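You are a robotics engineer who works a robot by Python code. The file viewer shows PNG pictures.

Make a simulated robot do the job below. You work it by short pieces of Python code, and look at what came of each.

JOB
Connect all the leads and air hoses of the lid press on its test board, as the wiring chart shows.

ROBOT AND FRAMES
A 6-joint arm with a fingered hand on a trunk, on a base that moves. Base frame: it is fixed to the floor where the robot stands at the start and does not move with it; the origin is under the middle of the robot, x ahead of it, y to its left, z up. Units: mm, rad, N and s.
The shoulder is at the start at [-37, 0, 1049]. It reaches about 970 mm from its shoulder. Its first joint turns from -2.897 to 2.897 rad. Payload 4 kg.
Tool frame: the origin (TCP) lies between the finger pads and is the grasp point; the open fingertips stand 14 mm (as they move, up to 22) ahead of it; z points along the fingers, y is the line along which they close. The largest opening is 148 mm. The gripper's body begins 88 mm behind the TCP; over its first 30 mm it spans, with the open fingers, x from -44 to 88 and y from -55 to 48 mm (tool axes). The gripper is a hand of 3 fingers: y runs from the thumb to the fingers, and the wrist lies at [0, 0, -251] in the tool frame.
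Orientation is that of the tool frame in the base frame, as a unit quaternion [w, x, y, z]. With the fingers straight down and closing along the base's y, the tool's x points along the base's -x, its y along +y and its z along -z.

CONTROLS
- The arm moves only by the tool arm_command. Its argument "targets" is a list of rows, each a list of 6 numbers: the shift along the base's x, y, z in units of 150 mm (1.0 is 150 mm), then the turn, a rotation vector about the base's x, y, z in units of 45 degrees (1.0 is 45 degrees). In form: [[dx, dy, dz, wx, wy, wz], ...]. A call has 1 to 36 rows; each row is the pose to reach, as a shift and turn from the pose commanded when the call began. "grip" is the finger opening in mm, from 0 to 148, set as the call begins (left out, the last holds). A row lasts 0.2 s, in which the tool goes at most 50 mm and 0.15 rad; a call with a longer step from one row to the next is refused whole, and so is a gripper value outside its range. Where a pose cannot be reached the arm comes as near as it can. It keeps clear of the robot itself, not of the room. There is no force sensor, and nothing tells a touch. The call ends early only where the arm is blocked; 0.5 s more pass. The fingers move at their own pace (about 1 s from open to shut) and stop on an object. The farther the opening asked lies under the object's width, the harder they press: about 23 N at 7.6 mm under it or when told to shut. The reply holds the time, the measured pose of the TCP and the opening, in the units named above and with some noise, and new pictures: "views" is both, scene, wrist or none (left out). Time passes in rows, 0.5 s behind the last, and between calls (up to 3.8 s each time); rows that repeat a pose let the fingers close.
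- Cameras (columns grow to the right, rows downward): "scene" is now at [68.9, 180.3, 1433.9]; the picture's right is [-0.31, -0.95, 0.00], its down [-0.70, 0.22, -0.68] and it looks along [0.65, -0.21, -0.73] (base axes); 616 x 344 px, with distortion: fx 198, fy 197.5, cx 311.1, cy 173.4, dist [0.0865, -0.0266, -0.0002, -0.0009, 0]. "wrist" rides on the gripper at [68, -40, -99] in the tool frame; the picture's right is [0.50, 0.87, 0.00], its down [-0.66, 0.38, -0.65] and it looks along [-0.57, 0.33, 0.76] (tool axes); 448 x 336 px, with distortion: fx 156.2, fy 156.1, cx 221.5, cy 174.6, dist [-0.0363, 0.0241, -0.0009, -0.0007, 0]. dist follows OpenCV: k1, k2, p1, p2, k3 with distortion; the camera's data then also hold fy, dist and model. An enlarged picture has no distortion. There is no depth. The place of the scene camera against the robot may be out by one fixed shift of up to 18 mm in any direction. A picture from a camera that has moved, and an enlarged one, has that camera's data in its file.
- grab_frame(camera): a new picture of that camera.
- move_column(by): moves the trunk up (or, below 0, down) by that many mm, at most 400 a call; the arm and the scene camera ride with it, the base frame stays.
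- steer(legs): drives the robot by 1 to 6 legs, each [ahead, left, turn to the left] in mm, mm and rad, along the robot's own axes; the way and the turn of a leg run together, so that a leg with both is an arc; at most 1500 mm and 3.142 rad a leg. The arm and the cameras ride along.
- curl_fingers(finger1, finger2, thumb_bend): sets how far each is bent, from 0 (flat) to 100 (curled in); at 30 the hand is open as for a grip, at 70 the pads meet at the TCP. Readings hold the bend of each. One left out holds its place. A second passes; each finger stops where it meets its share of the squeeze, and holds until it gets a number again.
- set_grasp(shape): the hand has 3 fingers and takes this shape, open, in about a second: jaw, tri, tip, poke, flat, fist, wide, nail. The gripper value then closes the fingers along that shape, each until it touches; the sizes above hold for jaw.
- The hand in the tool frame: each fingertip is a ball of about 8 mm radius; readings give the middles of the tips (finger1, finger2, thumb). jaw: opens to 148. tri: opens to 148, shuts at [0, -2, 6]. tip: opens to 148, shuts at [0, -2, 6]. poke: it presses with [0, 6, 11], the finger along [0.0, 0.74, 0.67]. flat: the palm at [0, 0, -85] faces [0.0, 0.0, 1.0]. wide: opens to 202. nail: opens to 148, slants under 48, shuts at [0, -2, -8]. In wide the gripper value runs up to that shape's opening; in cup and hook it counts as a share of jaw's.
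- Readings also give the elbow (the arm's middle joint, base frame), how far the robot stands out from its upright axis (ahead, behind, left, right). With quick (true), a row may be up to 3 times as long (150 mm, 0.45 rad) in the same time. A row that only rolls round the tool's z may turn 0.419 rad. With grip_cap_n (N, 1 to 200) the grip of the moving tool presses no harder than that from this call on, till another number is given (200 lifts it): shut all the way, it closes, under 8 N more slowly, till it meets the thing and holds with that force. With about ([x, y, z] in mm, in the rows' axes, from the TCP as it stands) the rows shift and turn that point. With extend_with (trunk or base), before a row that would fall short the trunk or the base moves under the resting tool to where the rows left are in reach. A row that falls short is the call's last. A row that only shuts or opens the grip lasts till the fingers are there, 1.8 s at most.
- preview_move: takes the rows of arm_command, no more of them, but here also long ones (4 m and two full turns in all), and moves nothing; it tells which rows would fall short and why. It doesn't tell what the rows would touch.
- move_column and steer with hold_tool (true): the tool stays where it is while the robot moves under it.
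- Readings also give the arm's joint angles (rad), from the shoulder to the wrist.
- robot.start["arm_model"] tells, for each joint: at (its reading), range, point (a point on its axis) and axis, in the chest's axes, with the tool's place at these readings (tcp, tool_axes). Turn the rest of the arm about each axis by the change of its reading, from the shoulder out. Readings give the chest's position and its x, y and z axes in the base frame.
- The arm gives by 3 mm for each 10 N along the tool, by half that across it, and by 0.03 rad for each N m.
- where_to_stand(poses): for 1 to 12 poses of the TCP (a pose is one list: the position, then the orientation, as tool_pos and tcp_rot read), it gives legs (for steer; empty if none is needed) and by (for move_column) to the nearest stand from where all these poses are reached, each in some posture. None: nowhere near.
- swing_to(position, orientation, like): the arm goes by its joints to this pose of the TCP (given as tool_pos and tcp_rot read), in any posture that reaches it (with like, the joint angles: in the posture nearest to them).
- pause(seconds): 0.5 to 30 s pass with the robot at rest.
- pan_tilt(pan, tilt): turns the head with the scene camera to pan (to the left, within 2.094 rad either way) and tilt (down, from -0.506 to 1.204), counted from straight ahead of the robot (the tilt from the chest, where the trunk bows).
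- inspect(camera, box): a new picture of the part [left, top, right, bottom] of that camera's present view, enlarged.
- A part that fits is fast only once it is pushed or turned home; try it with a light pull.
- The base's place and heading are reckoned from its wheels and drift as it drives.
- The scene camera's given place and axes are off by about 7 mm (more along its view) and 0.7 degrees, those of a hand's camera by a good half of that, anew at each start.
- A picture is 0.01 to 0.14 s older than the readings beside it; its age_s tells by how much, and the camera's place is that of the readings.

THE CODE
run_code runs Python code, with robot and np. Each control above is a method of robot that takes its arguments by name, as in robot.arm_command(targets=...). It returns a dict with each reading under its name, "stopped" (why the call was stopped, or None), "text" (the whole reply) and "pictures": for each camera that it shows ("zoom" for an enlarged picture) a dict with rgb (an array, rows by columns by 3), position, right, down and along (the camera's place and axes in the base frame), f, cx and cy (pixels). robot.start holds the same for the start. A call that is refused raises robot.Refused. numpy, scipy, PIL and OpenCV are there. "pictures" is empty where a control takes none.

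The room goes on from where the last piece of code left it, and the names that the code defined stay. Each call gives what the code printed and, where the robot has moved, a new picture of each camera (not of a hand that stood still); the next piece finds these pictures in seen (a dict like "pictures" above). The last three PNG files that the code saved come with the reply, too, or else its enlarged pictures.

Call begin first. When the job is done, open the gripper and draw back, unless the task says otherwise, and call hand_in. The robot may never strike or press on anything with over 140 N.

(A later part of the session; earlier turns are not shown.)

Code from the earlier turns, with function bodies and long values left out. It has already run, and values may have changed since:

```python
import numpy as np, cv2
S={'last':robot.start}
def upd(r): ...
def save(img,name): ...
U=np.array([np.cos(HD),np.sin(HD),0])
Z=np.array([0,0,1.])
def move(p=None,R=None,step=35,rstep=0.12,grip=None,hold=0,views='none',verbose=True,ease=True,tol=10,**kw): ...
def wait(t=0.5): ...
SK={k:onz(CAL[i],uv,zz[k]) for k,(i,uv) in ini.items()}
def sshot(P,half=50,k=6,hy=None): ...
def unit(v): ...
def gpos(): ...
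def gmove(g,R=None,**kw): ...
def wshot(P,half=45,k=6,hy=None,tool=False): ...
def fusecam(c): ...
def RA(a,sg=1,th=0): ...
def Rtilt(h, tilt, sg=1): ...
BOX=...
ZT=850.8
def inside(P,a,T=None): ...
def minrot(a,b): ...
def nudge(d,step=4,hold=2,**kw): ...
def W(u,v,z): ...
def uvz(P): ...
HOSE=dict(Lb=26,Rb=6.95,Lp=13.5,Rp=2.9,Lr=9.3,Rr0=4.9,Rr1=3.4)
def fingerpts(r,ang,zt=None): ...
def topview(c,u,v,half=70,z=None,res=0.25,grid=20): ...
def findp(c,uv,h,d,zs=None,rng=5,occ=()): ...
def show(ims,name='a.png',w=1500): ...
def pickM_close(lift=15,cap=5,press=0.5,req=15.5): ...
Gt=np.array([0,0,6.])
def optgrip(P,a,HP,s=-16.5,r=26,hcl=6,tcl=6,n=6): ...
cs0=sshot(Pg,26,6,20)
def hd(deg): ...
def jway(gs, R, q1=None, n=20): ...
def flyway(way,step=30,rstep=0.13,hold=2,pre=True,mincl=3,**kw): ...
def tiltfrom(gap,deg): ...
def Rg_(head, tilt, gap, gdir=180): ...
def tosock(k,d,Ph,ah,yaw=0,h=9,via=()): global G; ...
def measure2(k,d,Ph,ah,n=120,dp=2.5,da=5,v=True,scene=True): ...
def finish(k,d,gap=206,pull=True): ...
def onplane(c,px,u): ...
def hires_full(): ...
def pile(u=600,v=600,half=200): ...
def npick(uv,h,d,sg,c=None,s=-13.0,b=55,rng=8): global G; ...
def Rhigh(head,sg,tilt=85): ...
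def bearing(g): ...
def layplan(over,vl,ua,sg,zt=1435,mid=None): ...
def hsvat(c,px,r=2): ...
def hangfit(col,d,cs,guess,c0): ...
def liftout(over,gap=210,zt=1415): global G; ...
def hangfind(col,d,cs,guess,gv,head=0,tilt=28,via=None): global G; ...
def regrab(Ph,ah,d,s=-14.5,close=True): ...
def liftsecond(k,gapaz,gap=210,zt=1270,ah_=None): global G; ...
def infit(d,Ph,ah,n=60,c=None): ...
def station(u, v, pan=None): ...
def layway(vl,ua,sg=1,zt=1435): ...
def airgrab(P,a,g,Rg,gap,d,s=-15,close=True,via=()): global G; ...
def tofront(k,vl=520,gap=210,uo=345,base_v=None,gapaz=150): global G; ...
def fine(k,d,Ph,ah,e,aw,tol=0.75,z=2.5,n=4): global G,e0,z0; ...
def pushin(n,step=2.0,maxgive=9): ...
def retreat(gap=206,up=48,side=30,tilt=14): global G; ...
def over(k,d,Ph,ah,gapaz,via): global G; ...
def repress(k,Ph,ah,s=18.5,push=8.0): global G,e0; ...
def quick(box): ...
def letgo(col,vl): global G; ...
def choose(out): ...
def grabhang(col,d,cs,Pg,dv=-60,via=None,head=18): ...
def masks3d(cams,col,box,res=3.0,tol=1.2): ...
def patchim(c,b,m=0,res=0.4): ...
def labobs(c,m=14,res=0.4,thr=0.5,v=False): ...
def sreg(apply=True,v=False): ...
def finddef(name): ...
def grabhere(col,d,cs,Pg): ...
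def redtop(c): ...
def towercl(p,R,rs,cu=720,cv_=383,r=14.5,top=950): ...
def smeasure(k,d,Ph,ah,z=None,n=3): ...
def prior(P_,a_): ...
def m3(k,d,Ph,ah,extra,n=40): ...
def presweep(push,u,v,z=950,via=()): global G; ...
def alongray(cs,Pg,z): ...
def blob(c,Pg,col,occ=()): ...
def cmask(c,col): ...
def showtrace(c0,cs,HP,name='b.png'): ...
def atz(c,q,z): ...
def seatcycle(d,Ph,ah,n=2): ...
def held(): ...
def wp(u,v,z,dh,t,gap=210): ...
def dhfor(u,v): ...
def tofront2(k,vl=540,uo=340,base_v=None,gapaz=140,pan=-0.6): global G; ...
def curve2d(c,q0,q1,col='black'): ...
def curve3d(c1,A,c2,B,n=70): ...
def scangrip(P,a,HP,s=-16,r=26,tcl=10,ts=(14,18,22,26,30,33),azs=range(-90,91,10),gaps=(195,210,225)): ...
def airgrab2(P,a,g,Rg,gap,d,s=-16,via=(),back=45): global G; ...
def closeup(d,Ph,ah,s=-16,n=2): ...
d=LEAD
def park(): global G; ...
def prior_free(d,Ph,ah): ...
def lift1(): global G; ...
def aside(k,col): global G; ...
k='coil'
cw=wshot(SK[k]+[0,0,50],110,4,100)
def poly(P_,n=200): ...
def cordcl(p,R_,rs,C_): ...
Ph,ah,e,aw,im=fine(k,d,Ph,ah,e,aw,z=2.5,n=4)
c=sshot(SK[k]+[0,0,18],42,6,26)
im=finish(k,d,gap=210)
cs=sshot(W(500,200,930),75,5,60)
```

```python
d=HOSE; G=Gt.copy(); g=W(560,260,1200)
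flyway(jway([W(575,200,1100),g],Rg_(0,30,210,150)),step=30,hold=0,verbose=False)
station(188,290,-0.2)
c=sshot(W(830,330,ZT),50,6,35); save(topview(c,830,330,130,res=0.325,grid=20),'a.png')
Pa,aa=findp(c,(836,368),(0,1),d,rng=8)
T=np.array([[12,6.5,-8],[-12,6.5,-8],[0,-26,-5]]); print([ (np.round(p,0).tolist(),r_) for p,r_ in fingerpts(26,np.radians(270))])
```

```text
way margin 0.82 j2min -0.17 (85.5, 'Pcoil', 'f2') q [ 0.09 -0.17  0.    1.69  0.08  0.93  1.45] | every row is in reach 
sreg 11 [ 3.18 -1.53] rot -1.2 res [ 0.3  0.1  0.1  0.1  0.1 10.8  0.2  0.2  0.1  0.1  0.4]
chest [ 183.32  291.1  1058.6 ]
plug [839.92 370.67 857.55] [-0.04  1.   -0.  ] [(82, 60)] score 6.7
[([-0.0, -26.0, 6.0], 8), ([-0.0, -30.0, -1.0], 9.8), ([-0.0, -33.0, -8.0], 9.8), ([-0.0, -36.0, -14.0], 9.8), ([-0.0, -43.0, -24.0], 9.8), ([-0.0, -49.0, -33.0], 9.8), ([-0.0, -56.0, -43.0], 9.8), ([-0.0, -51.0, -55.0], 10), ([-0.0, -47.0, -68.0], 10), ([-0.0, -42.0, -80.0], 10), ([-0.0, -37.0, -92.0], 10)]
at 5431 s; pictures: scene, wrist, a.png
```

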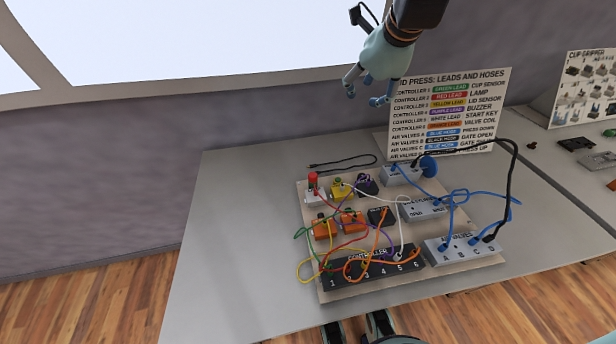

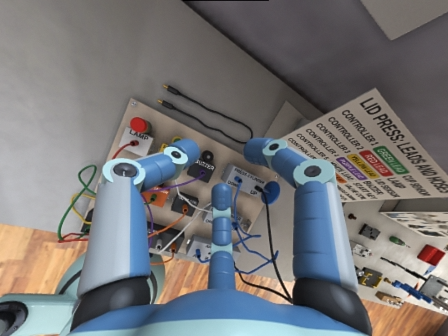

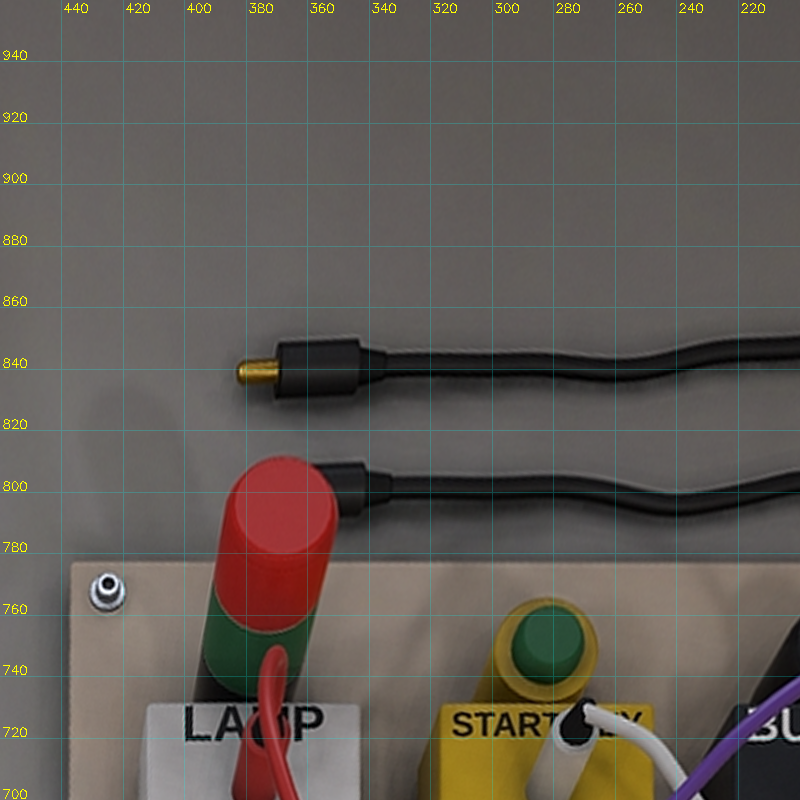

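```python
BOX['board']=(390,768,-57.5,439,863.4,850.0)
G=np.zeros(3); flyway(jway([W(800,340,1080),W(835,357,990)],RA(hd(92),1)),step=35,hold=0,verbose=False)
im=npick((840,370.5),92,d,1,None,s=-13.3); save(im,'b.png')
```

```text
way margin 0.72 j2min -0.15 (70.6, 'tower', 'f3') q [-0.13  0.57  0.    1.1  -0.02  1.29  0.08] | every row is in reach 
way margin 0.70 j2min 0.57 (42.7, 'tower', 'f3') q [-0.13  0.64  0.    1.17 -0.02  1.15  0.08] | every row is in reach 
preset [[10.7, 5.9, -7.0], [-11.2, 6.2, -7.5], [0.3, -25.8, -1.9]]
plug [837.58 370.07 857.65] [-0.04  1.    0.  ] [(70, 59)] score 5.7
hover corr [-3.73  1.7   0.  ] zerr -0.6 clear [(20.8, 'apron', 'f1'), (21.5, 'board', 'f3')]
at 5445 s; pictures: scene, wrist, b.png
```

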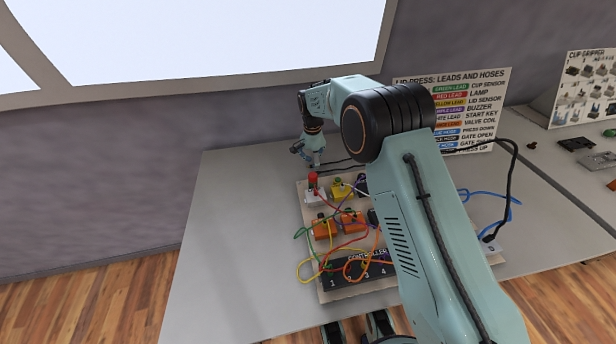

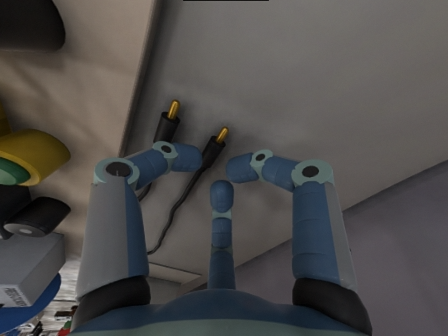

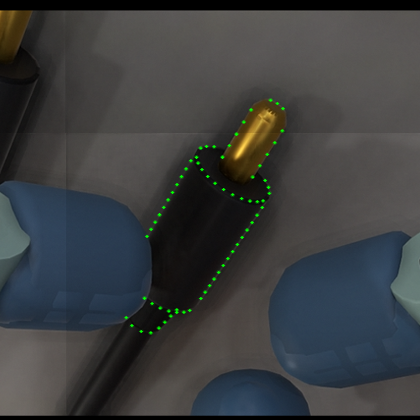

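```python
Ph,ah,im,c=pickM_close(); G=Ph-13*ah; save(im,'a.png')
```

```text
down [[10.7, 5.9, -7.0], [-11.2, 6.2, -7.5], [-0.1, -24.5, -9.2]] [ 0.11 -1.39  1.  ]
stage1 [[13.1, 9.3, -9.0], [-12.7, 8.9, -7.7], [-0.5, -16.0, -8.1]] 16.6
shut [[11.6, 8.3, -9.1], [-12.0, 8.2, -9.6], [0.3, -15.7, -8.8]] [ 0.09 -1.92  2.1 ] tip h [10.1 10.7  9.9]
up [[9.9, 8.2, -8.7], [-11.0, 9.0, -10.6], [-0.6, -17.5, -7.8]]
P [11.2 -3.6 -3.4] a [1.   0.01 0.01] th 1 s [ -1.1 -22.  -12. ] perp [-5.3 -7.  -4.3] D [13.  14.7 14.3] in [ 7.1 -4.8  5.6] [(46, 44)] sc 5.7
at 5453 s; pictures: scene, wrist, a.png
```

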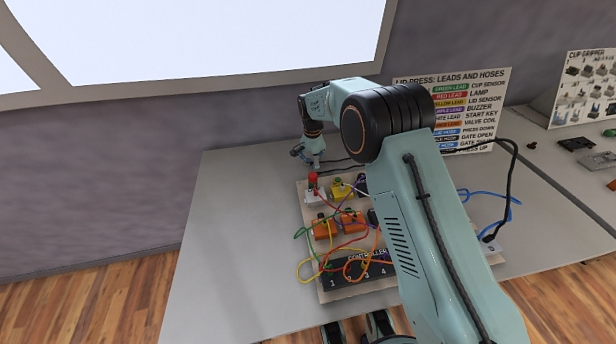

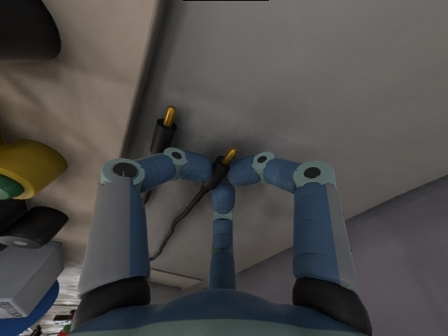

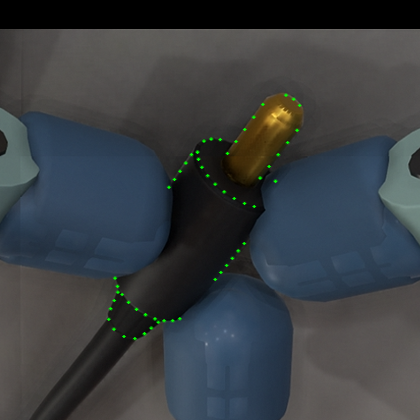

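```python
G=np.array([-0.5,-4.5,-5.]); zz=ZT+28
way=[(W(u,v,zz),RA(hd(h),1)) for u,v,h in [(848,450,90),(852,560,100),(805,650,135),(700,700,165),(580,708,180),(500,705,180)]]
flyway(way,step=18,hold=0); held()
gmove(W(495,705,ZT+8.5),step=8,hold=1,verbose=False); move(grip=26,hold=4,verbose=False); wait(0.5)
G=np.zeros(3); nudge([0,0,40],step=12,hold=0); gmove(W(600,640,1020),step=30,hold=0,verbose=False)
upd(robot.set_grasp(shape='jaw')); move(grip=37,hold=0,verbose=False,grip_cap_n=200)
G=Gt.copy(); flyway(jway([W(680,500,1150),W(720,250,1200)],Rg_(0,35,210,170)),step=35,hold=1,verbose=False)
c=pile(650,600,220); save(c['rgb'],'b.png')
```

```text
way margin 0.43 j2min 0.49 (18.8, 'table', 'f1') q [-1.02  0.49  0.    1.78 -0.21  0.79 -0.43] | every row is in reach 
at [500.  705.  878.8] err [ 1.07 -1.93 -1.9 ] grip 15.7 q [-1.01  0.49  0.    1.79 -0.21  0.78 -0.43]
way margin 0.77 j2min -0.24 (162.2, 'table', 'f3') q [ 0.12 -0.24  0.    1.79  0.13  0.81  1.04] | every row is in reach
at 5478 s; pictures: scene, wrist, a.png, b.png
```

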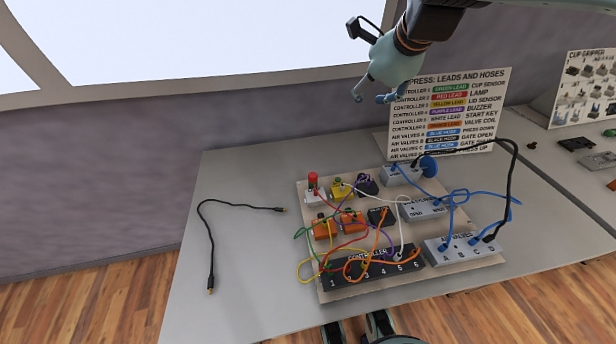

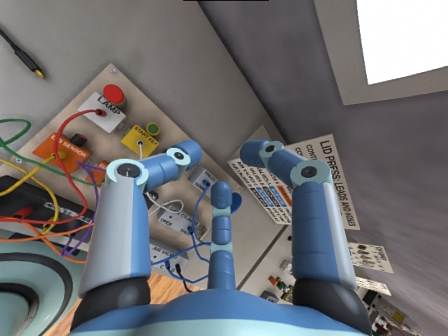

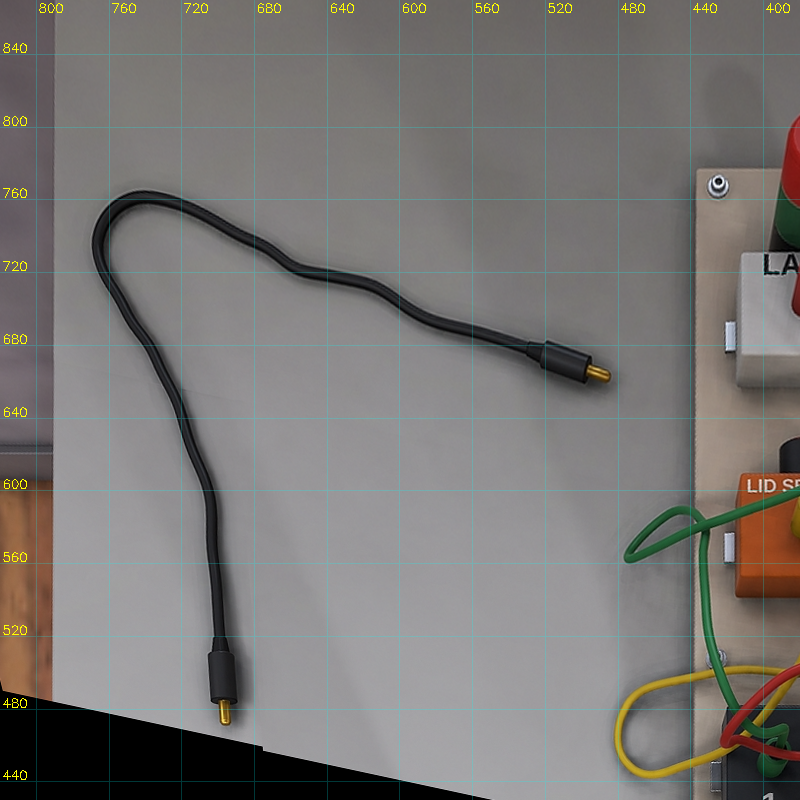

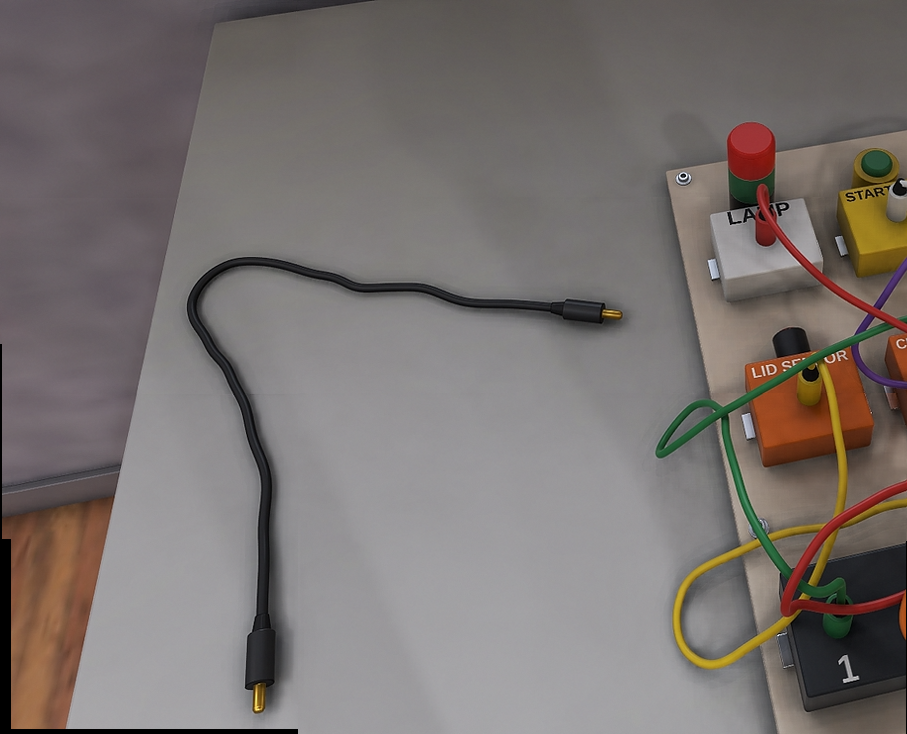

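```python
station(-45,752,-0.75); park(); sreg()
c=pile(620,620,220)
G=np.zeros(3); flyway(jway([W(500,600,1110),W(495,697,1000)],RA(hd(182),1)),step=40,hold=0,verbose=False)
im=npick((483,697),182,d,1,c,s=-13.3); save(im,'b.png')
```

```text
sreg 8 [-3.09  7.05] rot 3.3 res [0.4 0.2 0.4 0.2 0.1 0.4 0.1 0.3]
chest [ -32.33  748.1  1058.4 ]
way margin 0.75 j2min -0.23 (182.9, 'Pc1', 'f3') q [0.84 0.02 0.   1.69 0.24 0.88 0.88] | 
sreg 7 [ 0.06 -0.03] rot 0.5 res [0.3 0.2 0.4 0.1 0.2 0.  0.2]
way margin 0.82 j2min 0.01 (135.0, 'table', 'f3') q [ 0.08  0.22  0.    1.68  0.02  1.07 -1.72] | every row is in reach 
plug [485.96 696.68 857.55] [-1.   -0.07  0.  ] [(80, 56)] score 7.4
way margin 0.81 j2min 0.22 (60.0, 'table', 'f2') q [ 0.08  0.32  0.    1.76  0.02  0.89 -1.75] | every row is in reach 
preset [[11.7, 7.1, -7.8], [-12.1, 6.6, -8.3], [-0.1, -24.8, -2.1]]
plug [487.11 695.01 857.65] [-1.   -0.06  0.  ] [(69, 52)] score 6.0
hover corr [ 0.33 -2.73  0.  ] zerr -2.3 clear [(20.8, 'apron', 'f1'), (28.6, 'legL', 'f1')]
at 5506 s; pictures: scene, wrist, a.png, b.png
```

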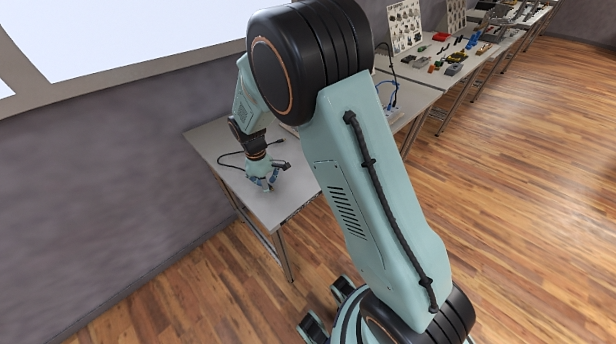

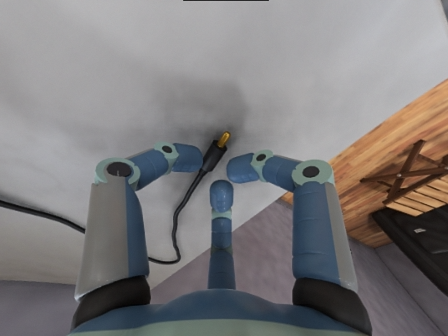

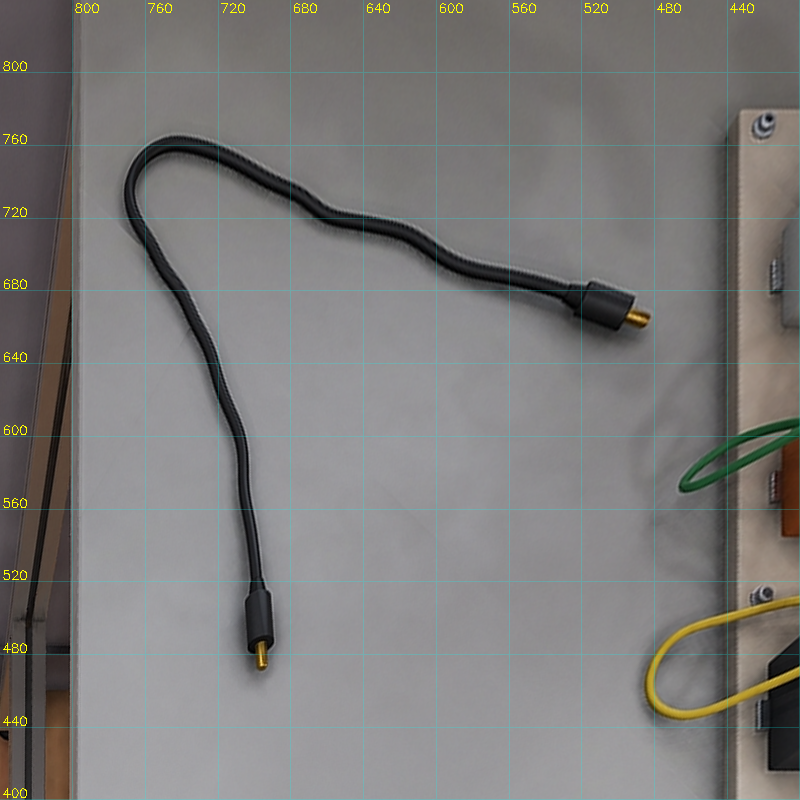

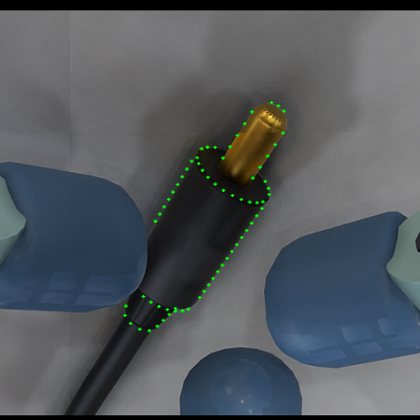

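```python
Ph,ah,im,c=pickM_close(); G=Ph-13*ah; save(im,'a.png')
```

```text
down [[11.7, 7.1, -7.8], [-12.1, 6.6, -8.3], [-0.1, -26.9, -4.9]] [-0.59  1.37 -1.4 ]
stage1 [[13.2, 9.8, -8.1], [-14.2, 9.0, -7.9], [0.8, -15.4, -6.5]] 16.1
shut [[11.0, 8.1, -8.3], [-11.7, 9.0, -9.0], [0.4, -17.0, -8.8]] [ 0.52 -0.44 -0.4 ] tip h [6.9 7.6 7.4]
up [[10.5, 8.3, -8.7], [-11.9, 7.9, -9.6], [-0.3, -16.9, -7.1]]
P [11.7 -3.8 -6.7] a [ 1.    0.   -0.01] th -1 s [ -1.1 -23.5 -12. ] perp [-2.  -3.2 -0.5] D [12.3 12.1 13.1] in [12.1 -1.3  1.9] [(43, 38)] sc 5.9
at 5512 s; pictures: scene, wrist, a.png
```

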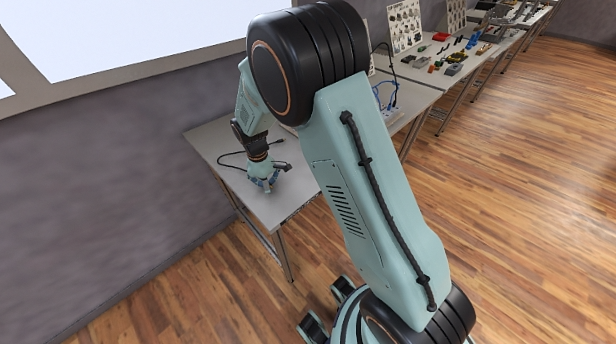

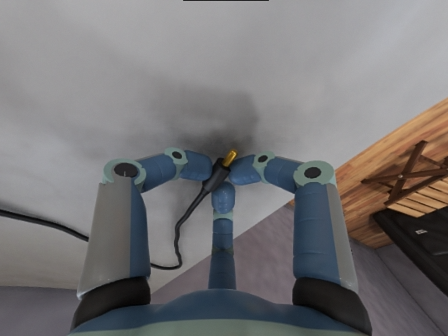

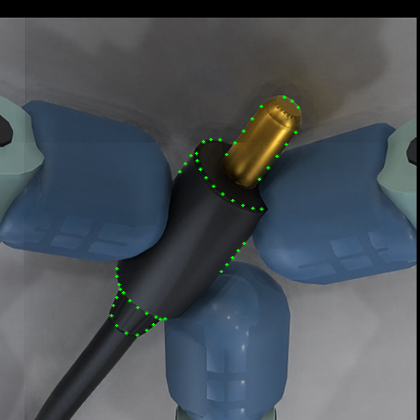

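```python
way=[(W(510,695,930),Rtilt(hd(150),-5,1)),(W(545,685,1020),Rtilt(hd(108),-20,1)),(W(580,670,1150),Rtilt(hd(68),-50,1)),(W(590,660,1320),Rtilt(hd(42),-75,1)),(W(575,645,1440),Rtilt(hd(30),-85,1))]
r=flyway(way,hold=1,step=34,rstep=0.14); held()
P_,a_,im=infit(d,Ph,ah,n=30); save(im,'a.png')
c2=sshot(W(570,640,1100),95,3,120); save(c2['rgb'],'b.png')
```

```text
way margin 0.47 j2min -0.01 (33.6, 'table', 'f2') q [ 0.64 -0.01  0.    1.42  1.57  1.18  0.06] | every row is in reach 
at [ 575.  645. 1440.] err [ 0.03 -1.11 -2.17] grip 14.4 q [ 0.64 -0.01  0.    1.42  1.58  1.19  0.06]
in hand [10.3 -3.  -4.4] [1.   0.01 0.  ] th 0 s [ -0.  -21.  -10.7] [(43, 42)] [6.2, 6.2, 6.1, 6.0] [[10.2, 7.6, -9.1], [-10.8, 8.5, -9.1], [-0.3, -16.9, -7.1]]
at 5525 s; pictures: scene, wrist, a.png, b.png
```

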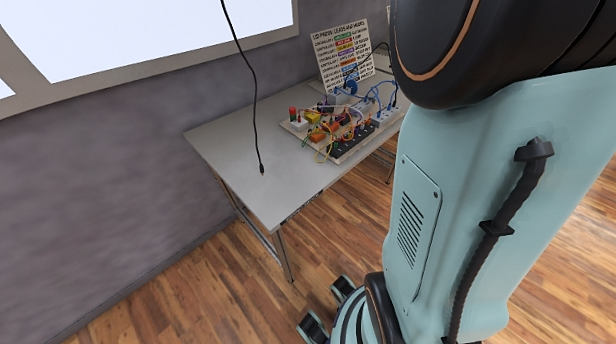

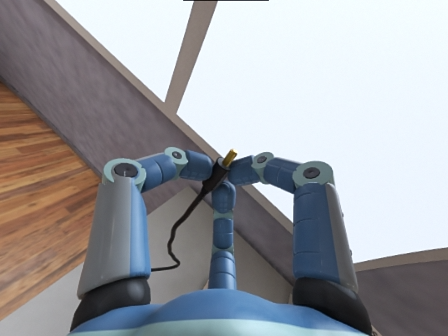

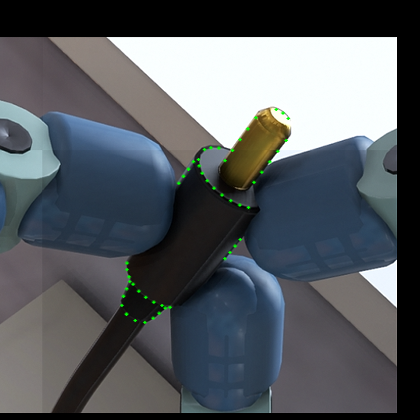

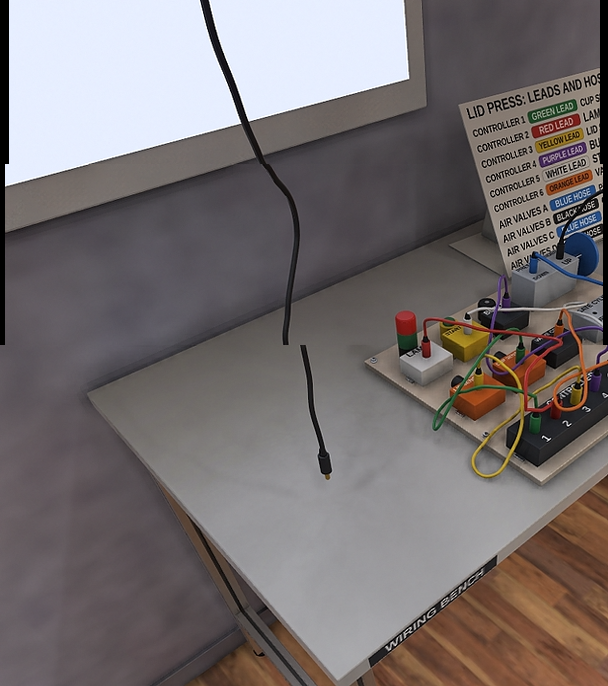

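```python
vl=522; G=P_-13*a_
way=layway(vl,655); way[-1]=(W(655,vl,ZT+9.5),RA(U,1))
r=flyway(way,step=32,mincl=1); held(); nudge(-7*U); print(S['last']['fingertips'])
BLOBR=150
cs,Pg,ims=letgo('black',vl); save(ims[0],'a.png'); save(ims[1],'b.png'); BLOBR=55
```

```text
way margin 0.10 j2min -0.13 (5.4, 'table', 'f1') q [0.32 0.98 0.   0.72 0.06 1.27 1.22] | every row is in reach 
at [655.  522.  860.3] err [-0.79 -0.58 -2.86] grip 14.1 q [0.32 0.97 0.   0.74 0.06 1.25 1.22]
[[10.2, 7.6, -9.1], [-10.8, 8.5, -9.1], [-0.3, -16.9, -7.1]]
way margin 0.71 j2min 0.60 (83.4, 'table', 'f1') q [0.37 0.6  0.   1.1  0.07 1.28 1.16] | 
way margin 0.70 j2min 0.02 (121.8, 'Plid', 'f2') q [0.83 0.02 0.   1.69 0.24 0.88 0.88] | 
(array([276.39, 303.12]), np.float64(5.712525589376013)) [355.   559.07 704.33]
at 5553 s; pictures: scene, wrist, a.png, b.png
```

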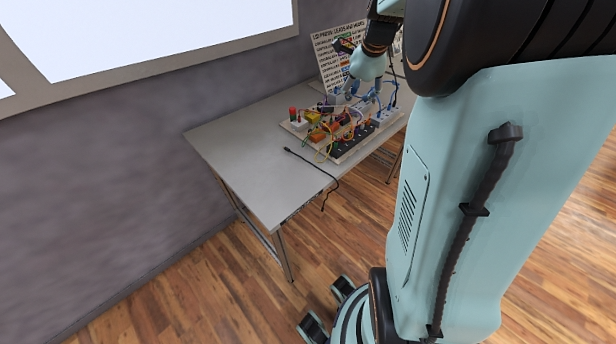

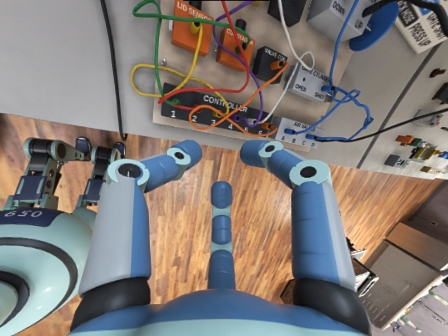

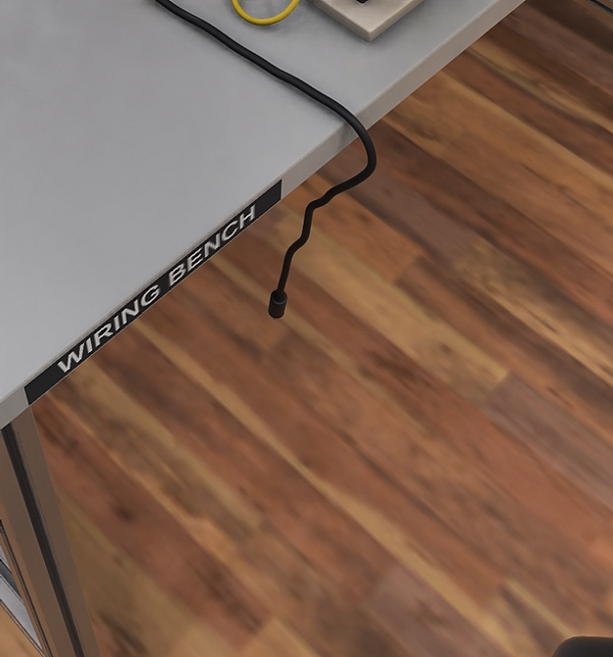

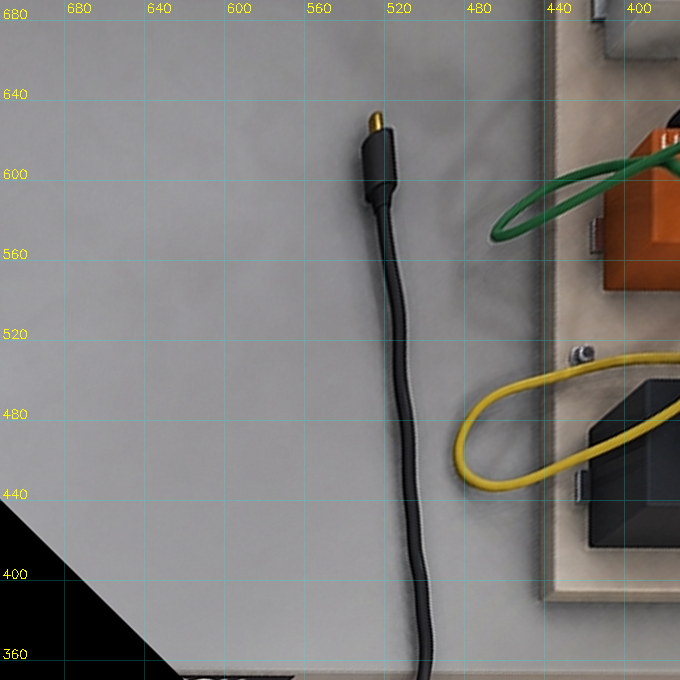

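```python
Pg2=alongray(cs,Pg,577); print(uvz(Pg2)); u_,v_,z_=uvz(Pg2)
G=Gt.copy(); move(grip=37,hold=1,verbose=False,grip_cap_n=200)
flyway(jway([W(290,420,1000),W(275,425,820),W(295,v_-68,700),W(u_-57,v_-53,640)],Rg_(25,30,206,0)),step=35,hold=3,verbose=False)
c0=fusecam(hires_full()); cs=sshot(W(380,v_,690),40,6,50)
P,a,HP,im=hangfit('black',d,cs,Pg2,c0); save(im,'a.png'); showtrace(c0,cs,HP); save(cs['rgb'],'c.png')
```

```text
[405.01 501.25 577.  ]
way margin 0.40 j2min 0.01 (29.6, 'table', 'f3') q [0.91 0.96 0.   1.96 1.6  0.65 1.35] | every row is in reach 
rough [406.03 499.49 575.84] [0.4, 0.4] [6.3, 6.5]
blobs [6.9, 6.5] [405.94 499.42 575.46] [0.17, 0.17]
air [407.41 499.2  561.55] [ 0.1  -0.02 -0.99] pitch 84 [0.37, 0.37] [(79, 66), (73, 41)]
[402. 499. 611.] 4.9 | [401. 498. 625.] 4.7 | [400. 498. 639.] 4.8 | [399. 497. 653.] 5.0 | [395. 495. 666.] 4.9 | [389. 495. 679.] 5.0 | [386. 496. 693.] 5.1 | [385. 497. 707.] 5.1 | [384. 497. 721.] 5.2 | [381. 496. 734.] 5.6 | [374. 491. 745.] 5.8 | [372. 479. 751.] 3.7 | [368. 466. 748.] 6.1 | [369. 452. 744.] 5.8 | [375. 440. 747.] 6.0 | [387. 432. 747.] -3.0 |
at 5558 s; pictures: scene, wrist, a.png, b.png, c.png
```

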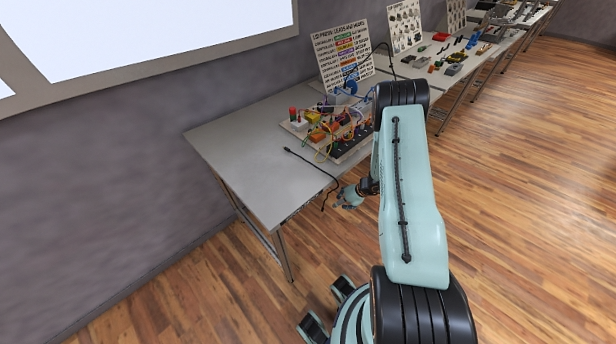

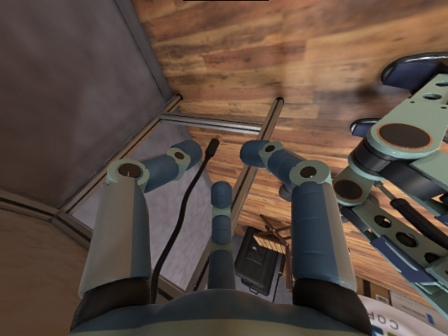

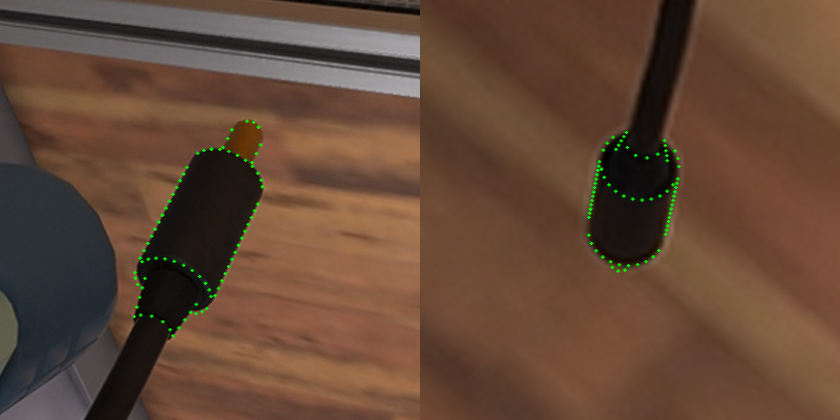

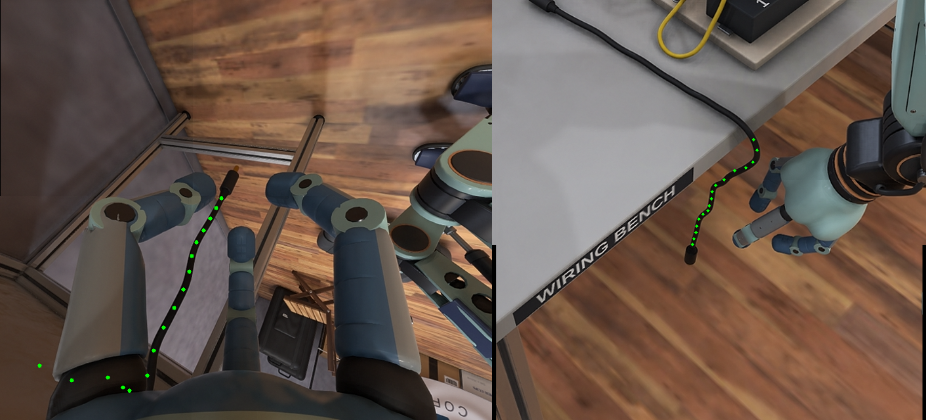

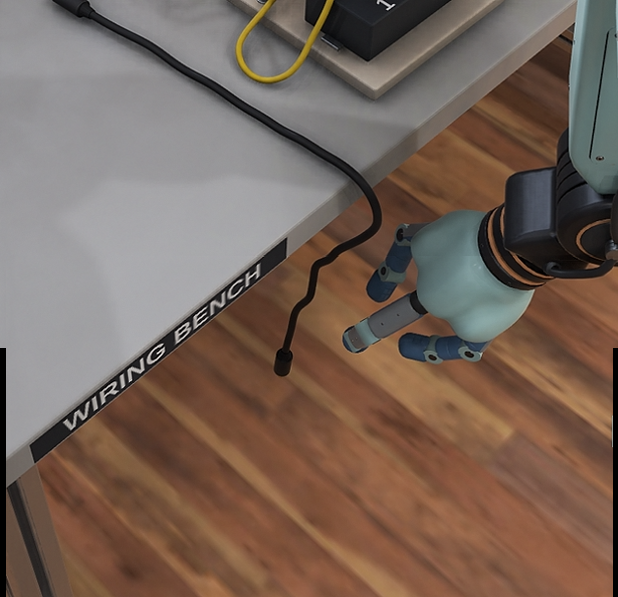

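```python
ext=[atz(cs,(345,248),778),atz(cs,(372,231),805),atz(cs,(377,210),832),atz(cs,(360,178),856)]
print([uvz(x).round(0) for x in ext]); HP=np.vstack([HP[:12],ext])
g,out=optgrip(P,a,HP,s=-16,hcl=11,tcl=8,n=14)
for x in out: print(x[:6])
x=choose(out); print('take',x[:6])
Ph,ah,im,ok=airgrab2(P,a,g,x[-1],x[5]%360,d); ims=[im]; print(ok)
if ok: Ph,ah,i2=closeup(d,Ph,ah,n=4); ims+=i2
show(ims)
```

```text
[array([357., 499., 778.]), array([342., 492., 805.]), array([339., 494., 832.]), array([352., 498., 856.])]
(30, np.int64(0), -120, 12.9, (44.2, 'table', 'wrist'), -143)
(30, np.int64(0), -105, 12.9, (44.2, 'table', 'wrist'), -158)
(30, np.int64(340), -150, 11.5, (36.5, 'table', 'wrist'), -140)
(30, np.int64(340), -135, 11.5, (36.5, 'table', 'wrist'), -155)
(30, np.int64(320), -180, 11.4, (15.0, 'table', 'wrist'), -136)
(30, np.int64(320), -165, 11.4, (15.0, 'table', 'wrist'), -151)
take (30, np.int64(340), -135, 11.5, (36.5, 'table', 'wrist'), -155)
way margin 0.61 j2min 0.97 (44.7, 'apron', 'body') q [0.8  1.2  0.   1.91 2.08 0.77 1.08] | every row is in reach 
one [ 2.8  3.3 23.2] [0.47 0.16 0.86] th 60 at tips: s -19.9 [-6.7  0. ] [(80, 74)] sc 7.5
one [-0.3  3.5 22.9] [0.46 0.17 0.87] th 61 at tips: s -19.3 [-9.1  0.3] [(80, 76)] sc 7.7
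not converging
False
at 5565 s; pictures: scene, wrist, a.png
```

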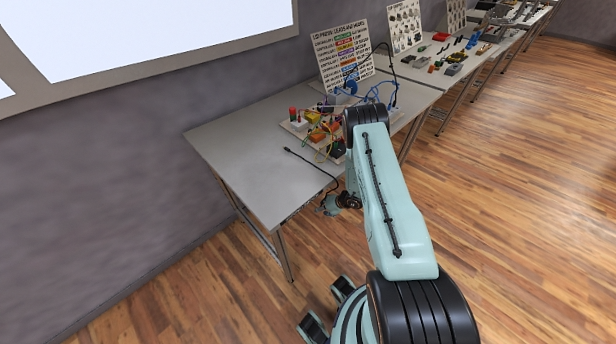

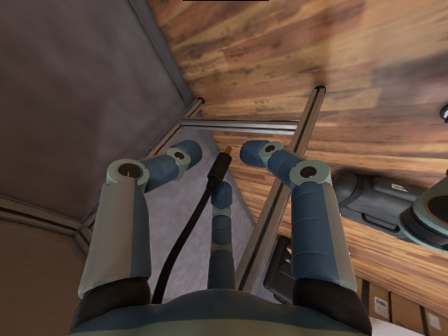

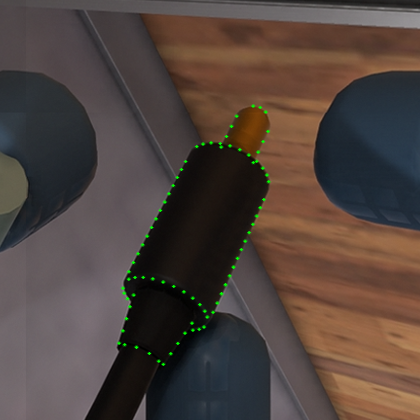

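```python
G=Gt.copy(); gd=S['R']@np.array([np.cos(np.radians(210)),np.sin(np.radians(210)),0]); gmove(g-gd*30,step=10,hold=2,verbose=False)
x=out[0]; R2=minrot(x[-1][:,2],unit(x[-1][:,2]+0.04*unit(x[-1][:,2]-a*(x[-1][:,2]@a))))@x[-1]
Ph,ah,im,ok=airgrab2(P,a,g,R2,x[5]%360,d,back=35); ims=[im]; print(ok)
if ok: Ph,ah,i2=closeup(d,Ph,ah,n=5); ims+=i2
show(ims)
```

```text
way margin 0.37 j2min 1.18 (47.4, 'legL', 'f2') q [0.7  1.2  0.   2.05 2.5  0.92 0.93] | every row is in reach 
one [ 8.1  6.3 20. ] [0.48 0.26 0.84] th 57 at tips: s -16.7 [0.1 2. ] [(75, 70)] sc 7.9
True
[[9.9, 6.4, 5.3], [-11.4, 7.0, 4.1], [-0.2, -11.8, 5.5]]
in hand [ 3.3  2.8 20.4] [0.29 0.16 0.94] th 71 s [-11.8 -19.  -17.5] [(36, 25)] [4.7, 3.4, 3.1, 2.5] [[9.9, 6.4, 5.3], [-11.4, 7.0, 4.1], [-0.2, -11.8, 5.5]]
in hand [ 2.9  1.9 19.7] [0.23 0.11 0.97] th 75 s [-11.6 -15.7 -16.1] [(40, 28)] [3.7, 3.1, 2.8, 2.1] [[11.0, 5.6, 5.3], [-11.1, 5.9, 6.3], [-0.4, -11.9, 5.4]]
in hand [ 0.1  2.5 22.8] [0.15 0.06 0.99] th 81 s [-16.  -19.3 -18. ] [(39, 34)] [4.2, 3.7, 2.5, 2.2] [[9.6, 6.4, 5.0], [-11.1, 6.3, 4.7], [0.9, -11.4, 5.2]]
in hand [ 0.1  2.7 23.2] [0.14 0.05 0.99] th 82 s [-15.5 -18.  -18.4] [(40, 39)] [4.4, 3.6, 3.2, 2.4] [[11.2, 6.0, 5.8], [-10.4, 7.5, 6.2], [-0.1, -10.7, 5.2]]
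in hand [ 0.4  2.1 22.7] [0.14 0.06 0.99] th 81 s [-15.9 -18.1 -18. ] [(38, 35)] [4.2, 3.3, 3.0, 2.5] [[11.1, 5.5, 4.9], [-10.5, 5.9, 5.7], [0.0, -11.5, 5.3]]
in hand [ 0.2  1.9 22.7] [0.13 0.05 0.99] th 82 s [-16.4 -18.3 -17.8] [(41, 39)] [4.1, 3.8, 3.7, 1.9] [[10.1, 5.7, 4.7], [-11.6, 5.4, 5.6], [0.3, -11.1, 5.4]]
[4.52 8.12 5.16]
at 5610 s; pictures: scene, wrist, a.png
```

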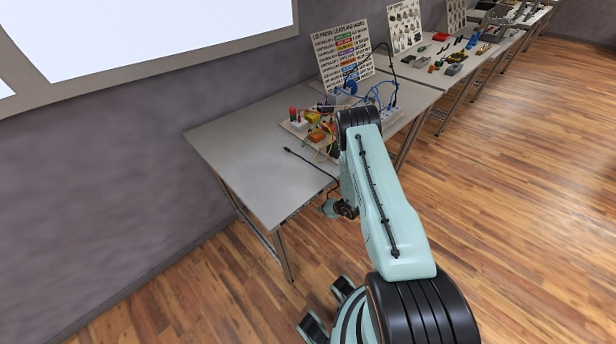

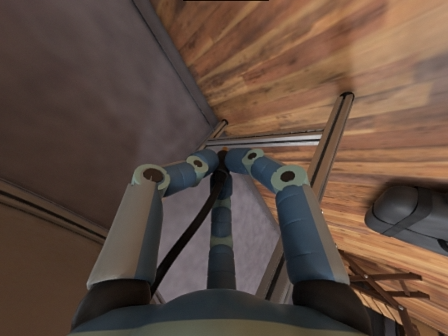

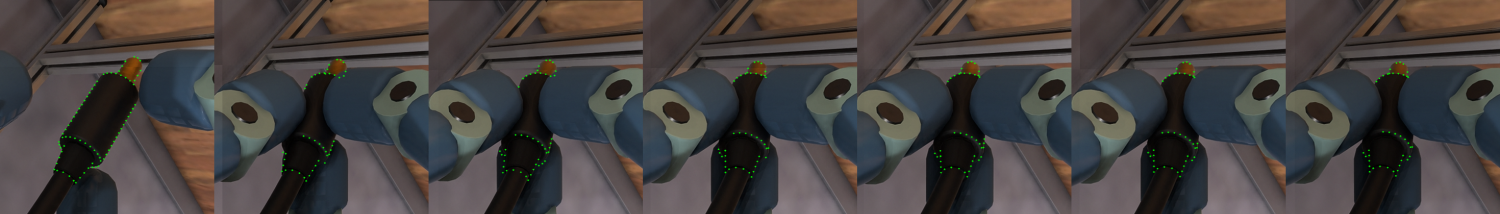

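```python
c=lift1(); Ph,ah,im=infit(d,Ph,ah,n=20); save(im,'a.png')
```

```text
way margin 0.12 j2min 0.69 (59.2, 'table', 'f2') q [0.99 0.69 0.   2.45 2.15 0.83 1.02] | every row is in reach 
way margin 0.12 j2min -0.17 (39.2, 'table', 'f3') q [ 0.69 -0.17  0.    2.1   0.16  0.78  2.44] | every row is in reach 
in hand [ 0.9  0.9 21.3] [0.09 0.03 1.  ] th 85 s [-14.6 -16.5 -16.2] [(40, 28)] [4.6, 4.3, 3.2, 2.2] [[9.7, 6.1, 5.8], [-10.5, 4.8, 5.6], [0.3, -11.1, 5.4]]
at 5619 s; pictures: scene, wrist, b.png, a.png
```

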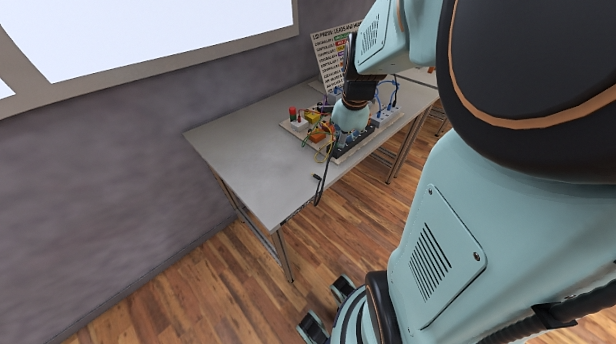

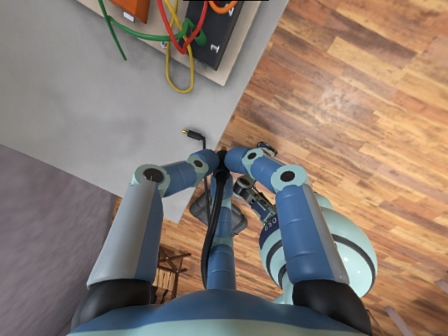

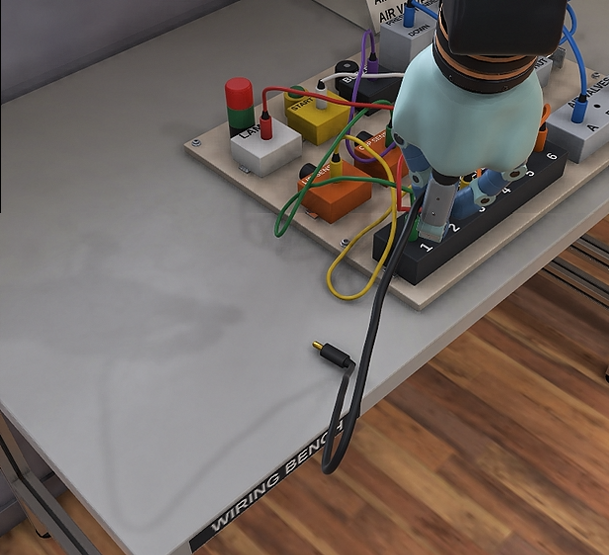

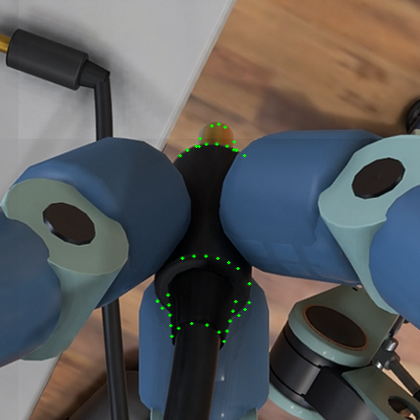

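```python
k='B'; G=Gt.copy()
g1,R1=wp(400,530,1260,45,50)
flyway(jway([W(385,520,1150),g1],R1),step=26,hold=0,verbose=False); held()
flyway([wp(400,535,1432,dhfor(400,535),78)],step=22,hold=3,verbose=False); held()
tofront2(k,vl=510,base_v=370,gapaz=150)
R1=Rg_(0,0,210,182); R1=minrot(R1@ah,-Z)@R1
flyway(jway([W(378,67,990)],R1,n=8),step=20,hold=0,verbose=False); held()
sreg(); cs0=sshot(SK[k]+[0,0,50],65,6,55); save(cs0['rgb'],'c.png'); cw=wshot(SK[k]+[30,0,60],130,3,110); save(cw['rgb'],'b.png')
Ph,ah,im=infit(d,Ph,ah); save(im,'a.png')
```

```text
way margin 0.48 j2min -0.21 (161.4, 'Pc1', 'f3') q [ 1.06 -0.21  0.    1.8   1.04  1.36 -0.49] | every row is in reach 
way margin 0.23 j2min -0.18 (371.3, 'Pc1', 'f2') q [ 1.25 -0.07  0.    1.51  1.54  1.78 -0.49] | every row is in reach 
way margin 0.11 j2min -0.09 (483.8, 'Pc1', 'f2') q [ 1.45 -0.09  0.    1.6   1.58  1.9  -0.54] | every row is in reach 
sreg 11 [ 1.55 -6.78] rot -0.5 res [0.3 0.3 0.3 0.3 0.2 0.2 0.2 0.  0.4 0.3 0.5]
chest [ -39.37  374.26 1058.6 ]
Traceback (most recent call last):
  File "code634", line 5, in <module>
    tofront2(k,vl=510,base_v=370,gapaz=150)
    ~~~~~~~~^^^^^^^^^^^^^^^^^^^^^^^^^^^^^^^
  File "code573", line 5, in tofront2
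    if base_v is not None: station(uvz(chest()[0])[0],base_v,pan); held()
                                                                   ~~~~^^
  File "code571", line 4, in held
    def held(): g_=S['last']['grip_width']; assert g_>9,('lost',g_,uvz(gpos())); return g_
                                                   ^^^^
AssertionError: ('lost', 8.7, array([ 329.96,  138.56, 1428.69]))
at 5636 s; pictures: scene, wrist, 8620_zoom.png, 8621_zoom.png, 8622_zoom.png
```

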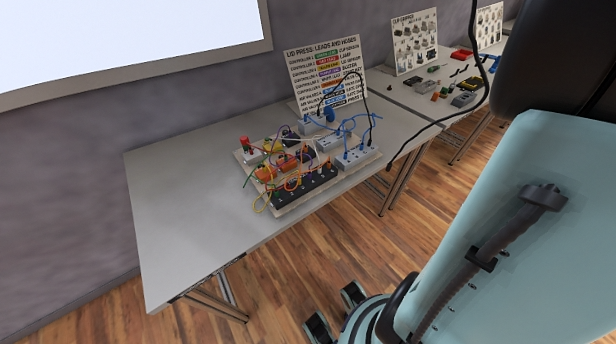

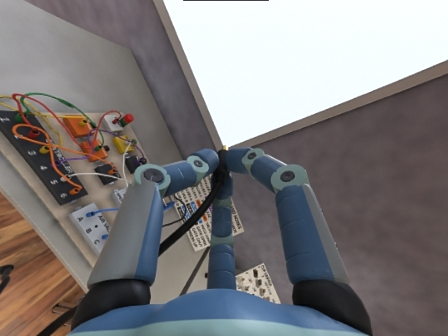

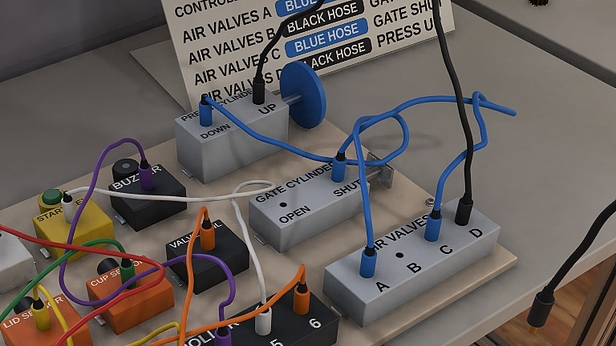

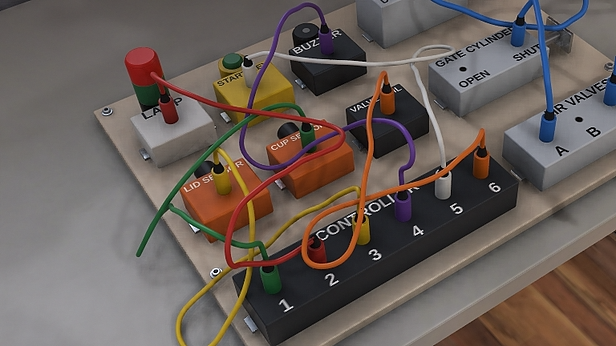

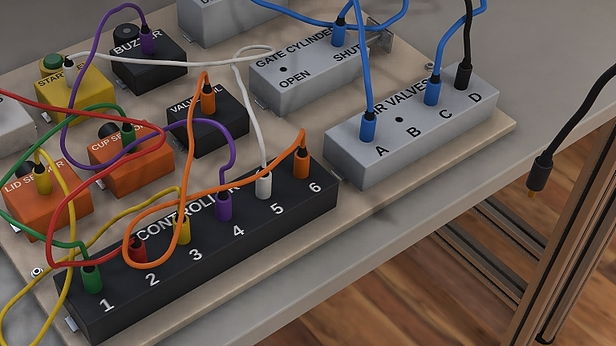

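```python
print(S['last']['fingertips'],S['last']['grip_width'],S['last']['bend'])
Ph,ah,im=infit(d,Ph,ah,n=40); save(im,'a.png'); print(inside(Ph,ah))
```

```text
[[10.4, 6.0, 5.0], [-10.5, 4.8, 5.6], [-0.5, -11.1, 5.7]] 8.7 [68.0, 68.0, 67.0]
in hand [-1.2  2.8 27.1] [0.16 0.03 0.99] th 81 s [-19.9 -22.6 -21.5] [(37, 31)] [4.0, 3.8, 3.7, 3.1] [[10.4, 6.0, 5.0], [-10.5, 4.8, 5.6], [-0.5, -11.1, 5.7]]
[ 3.11 10.42  3.53]
at 5636 s; pictures: a.png
```

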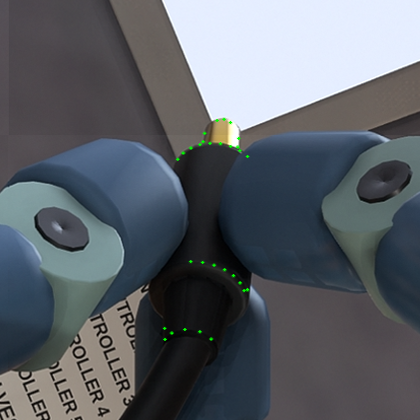

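```python
def held(): g_=S['last']['grip_width']; assert g_>7,('lost',g_,uvz(gpos())); return g_
G=Gt.copy(); v_=uvz(SK[k])[1]; uo=340
flyway([wp(uo-5,v_,1420,dhfor(uo-5,v_),76),wp(uo-5,v_,1250,dhfor(uo-5,v_)*0.85,50),wp(uo,v_,1080,25,15),(W(385,v_,990),Rg_(0,0,210,170))],step=26,hold=2); held()
Ph,ah,im=infit(d,Gt+18*ah,ah,n=60); save(im,'a.png'); print(inside(Ph,ah),S['last']['grip_width'])
sreg(); cs0=sshot(SK[k]+[0,0,50],65,6,55); save(cs0['rgb'],'c.png'); cw=wshot(SK[k]+[30,0,60],130,3,110); save(cw['rgb'],'b.png')
```

```text
way margin 0.17 j2min -0.14 (64.5, 'PC', 'f1') q [0.69 0.26 0.   1.69 0.13 1.06 0.45] | every row is in reach 
at [385.    67.22 990.  ] err [ 3.84 -1.45 -2.9 ] grip 9.5 q [0.69 0.27 0.   1.68 0.13 1.06 0.46]
in hand [ 1.8  1.2 22.8] [0.11 0.01 0.99] th 83 s [-15.9 -18.4 -17.3] [(43, 36)] [5.3, 5.2, 4.9, 4.6] [[11.2, 5.7, 5.6], [-10.5, 4.8, 5.6], [-0.5, -11.1, 5.7]]
[4.1  6.66 6.77] 9.5
sreg 12 [ 0.04 -0.02] rot 0.2 res [0.3 0.3 0.2 0.3 0.1 0.1 0.2 0.1 0.3 0.5 0.4 0.6]
at 5656 s; pictures: scene, wrist, a.png, c.png, b.png
```

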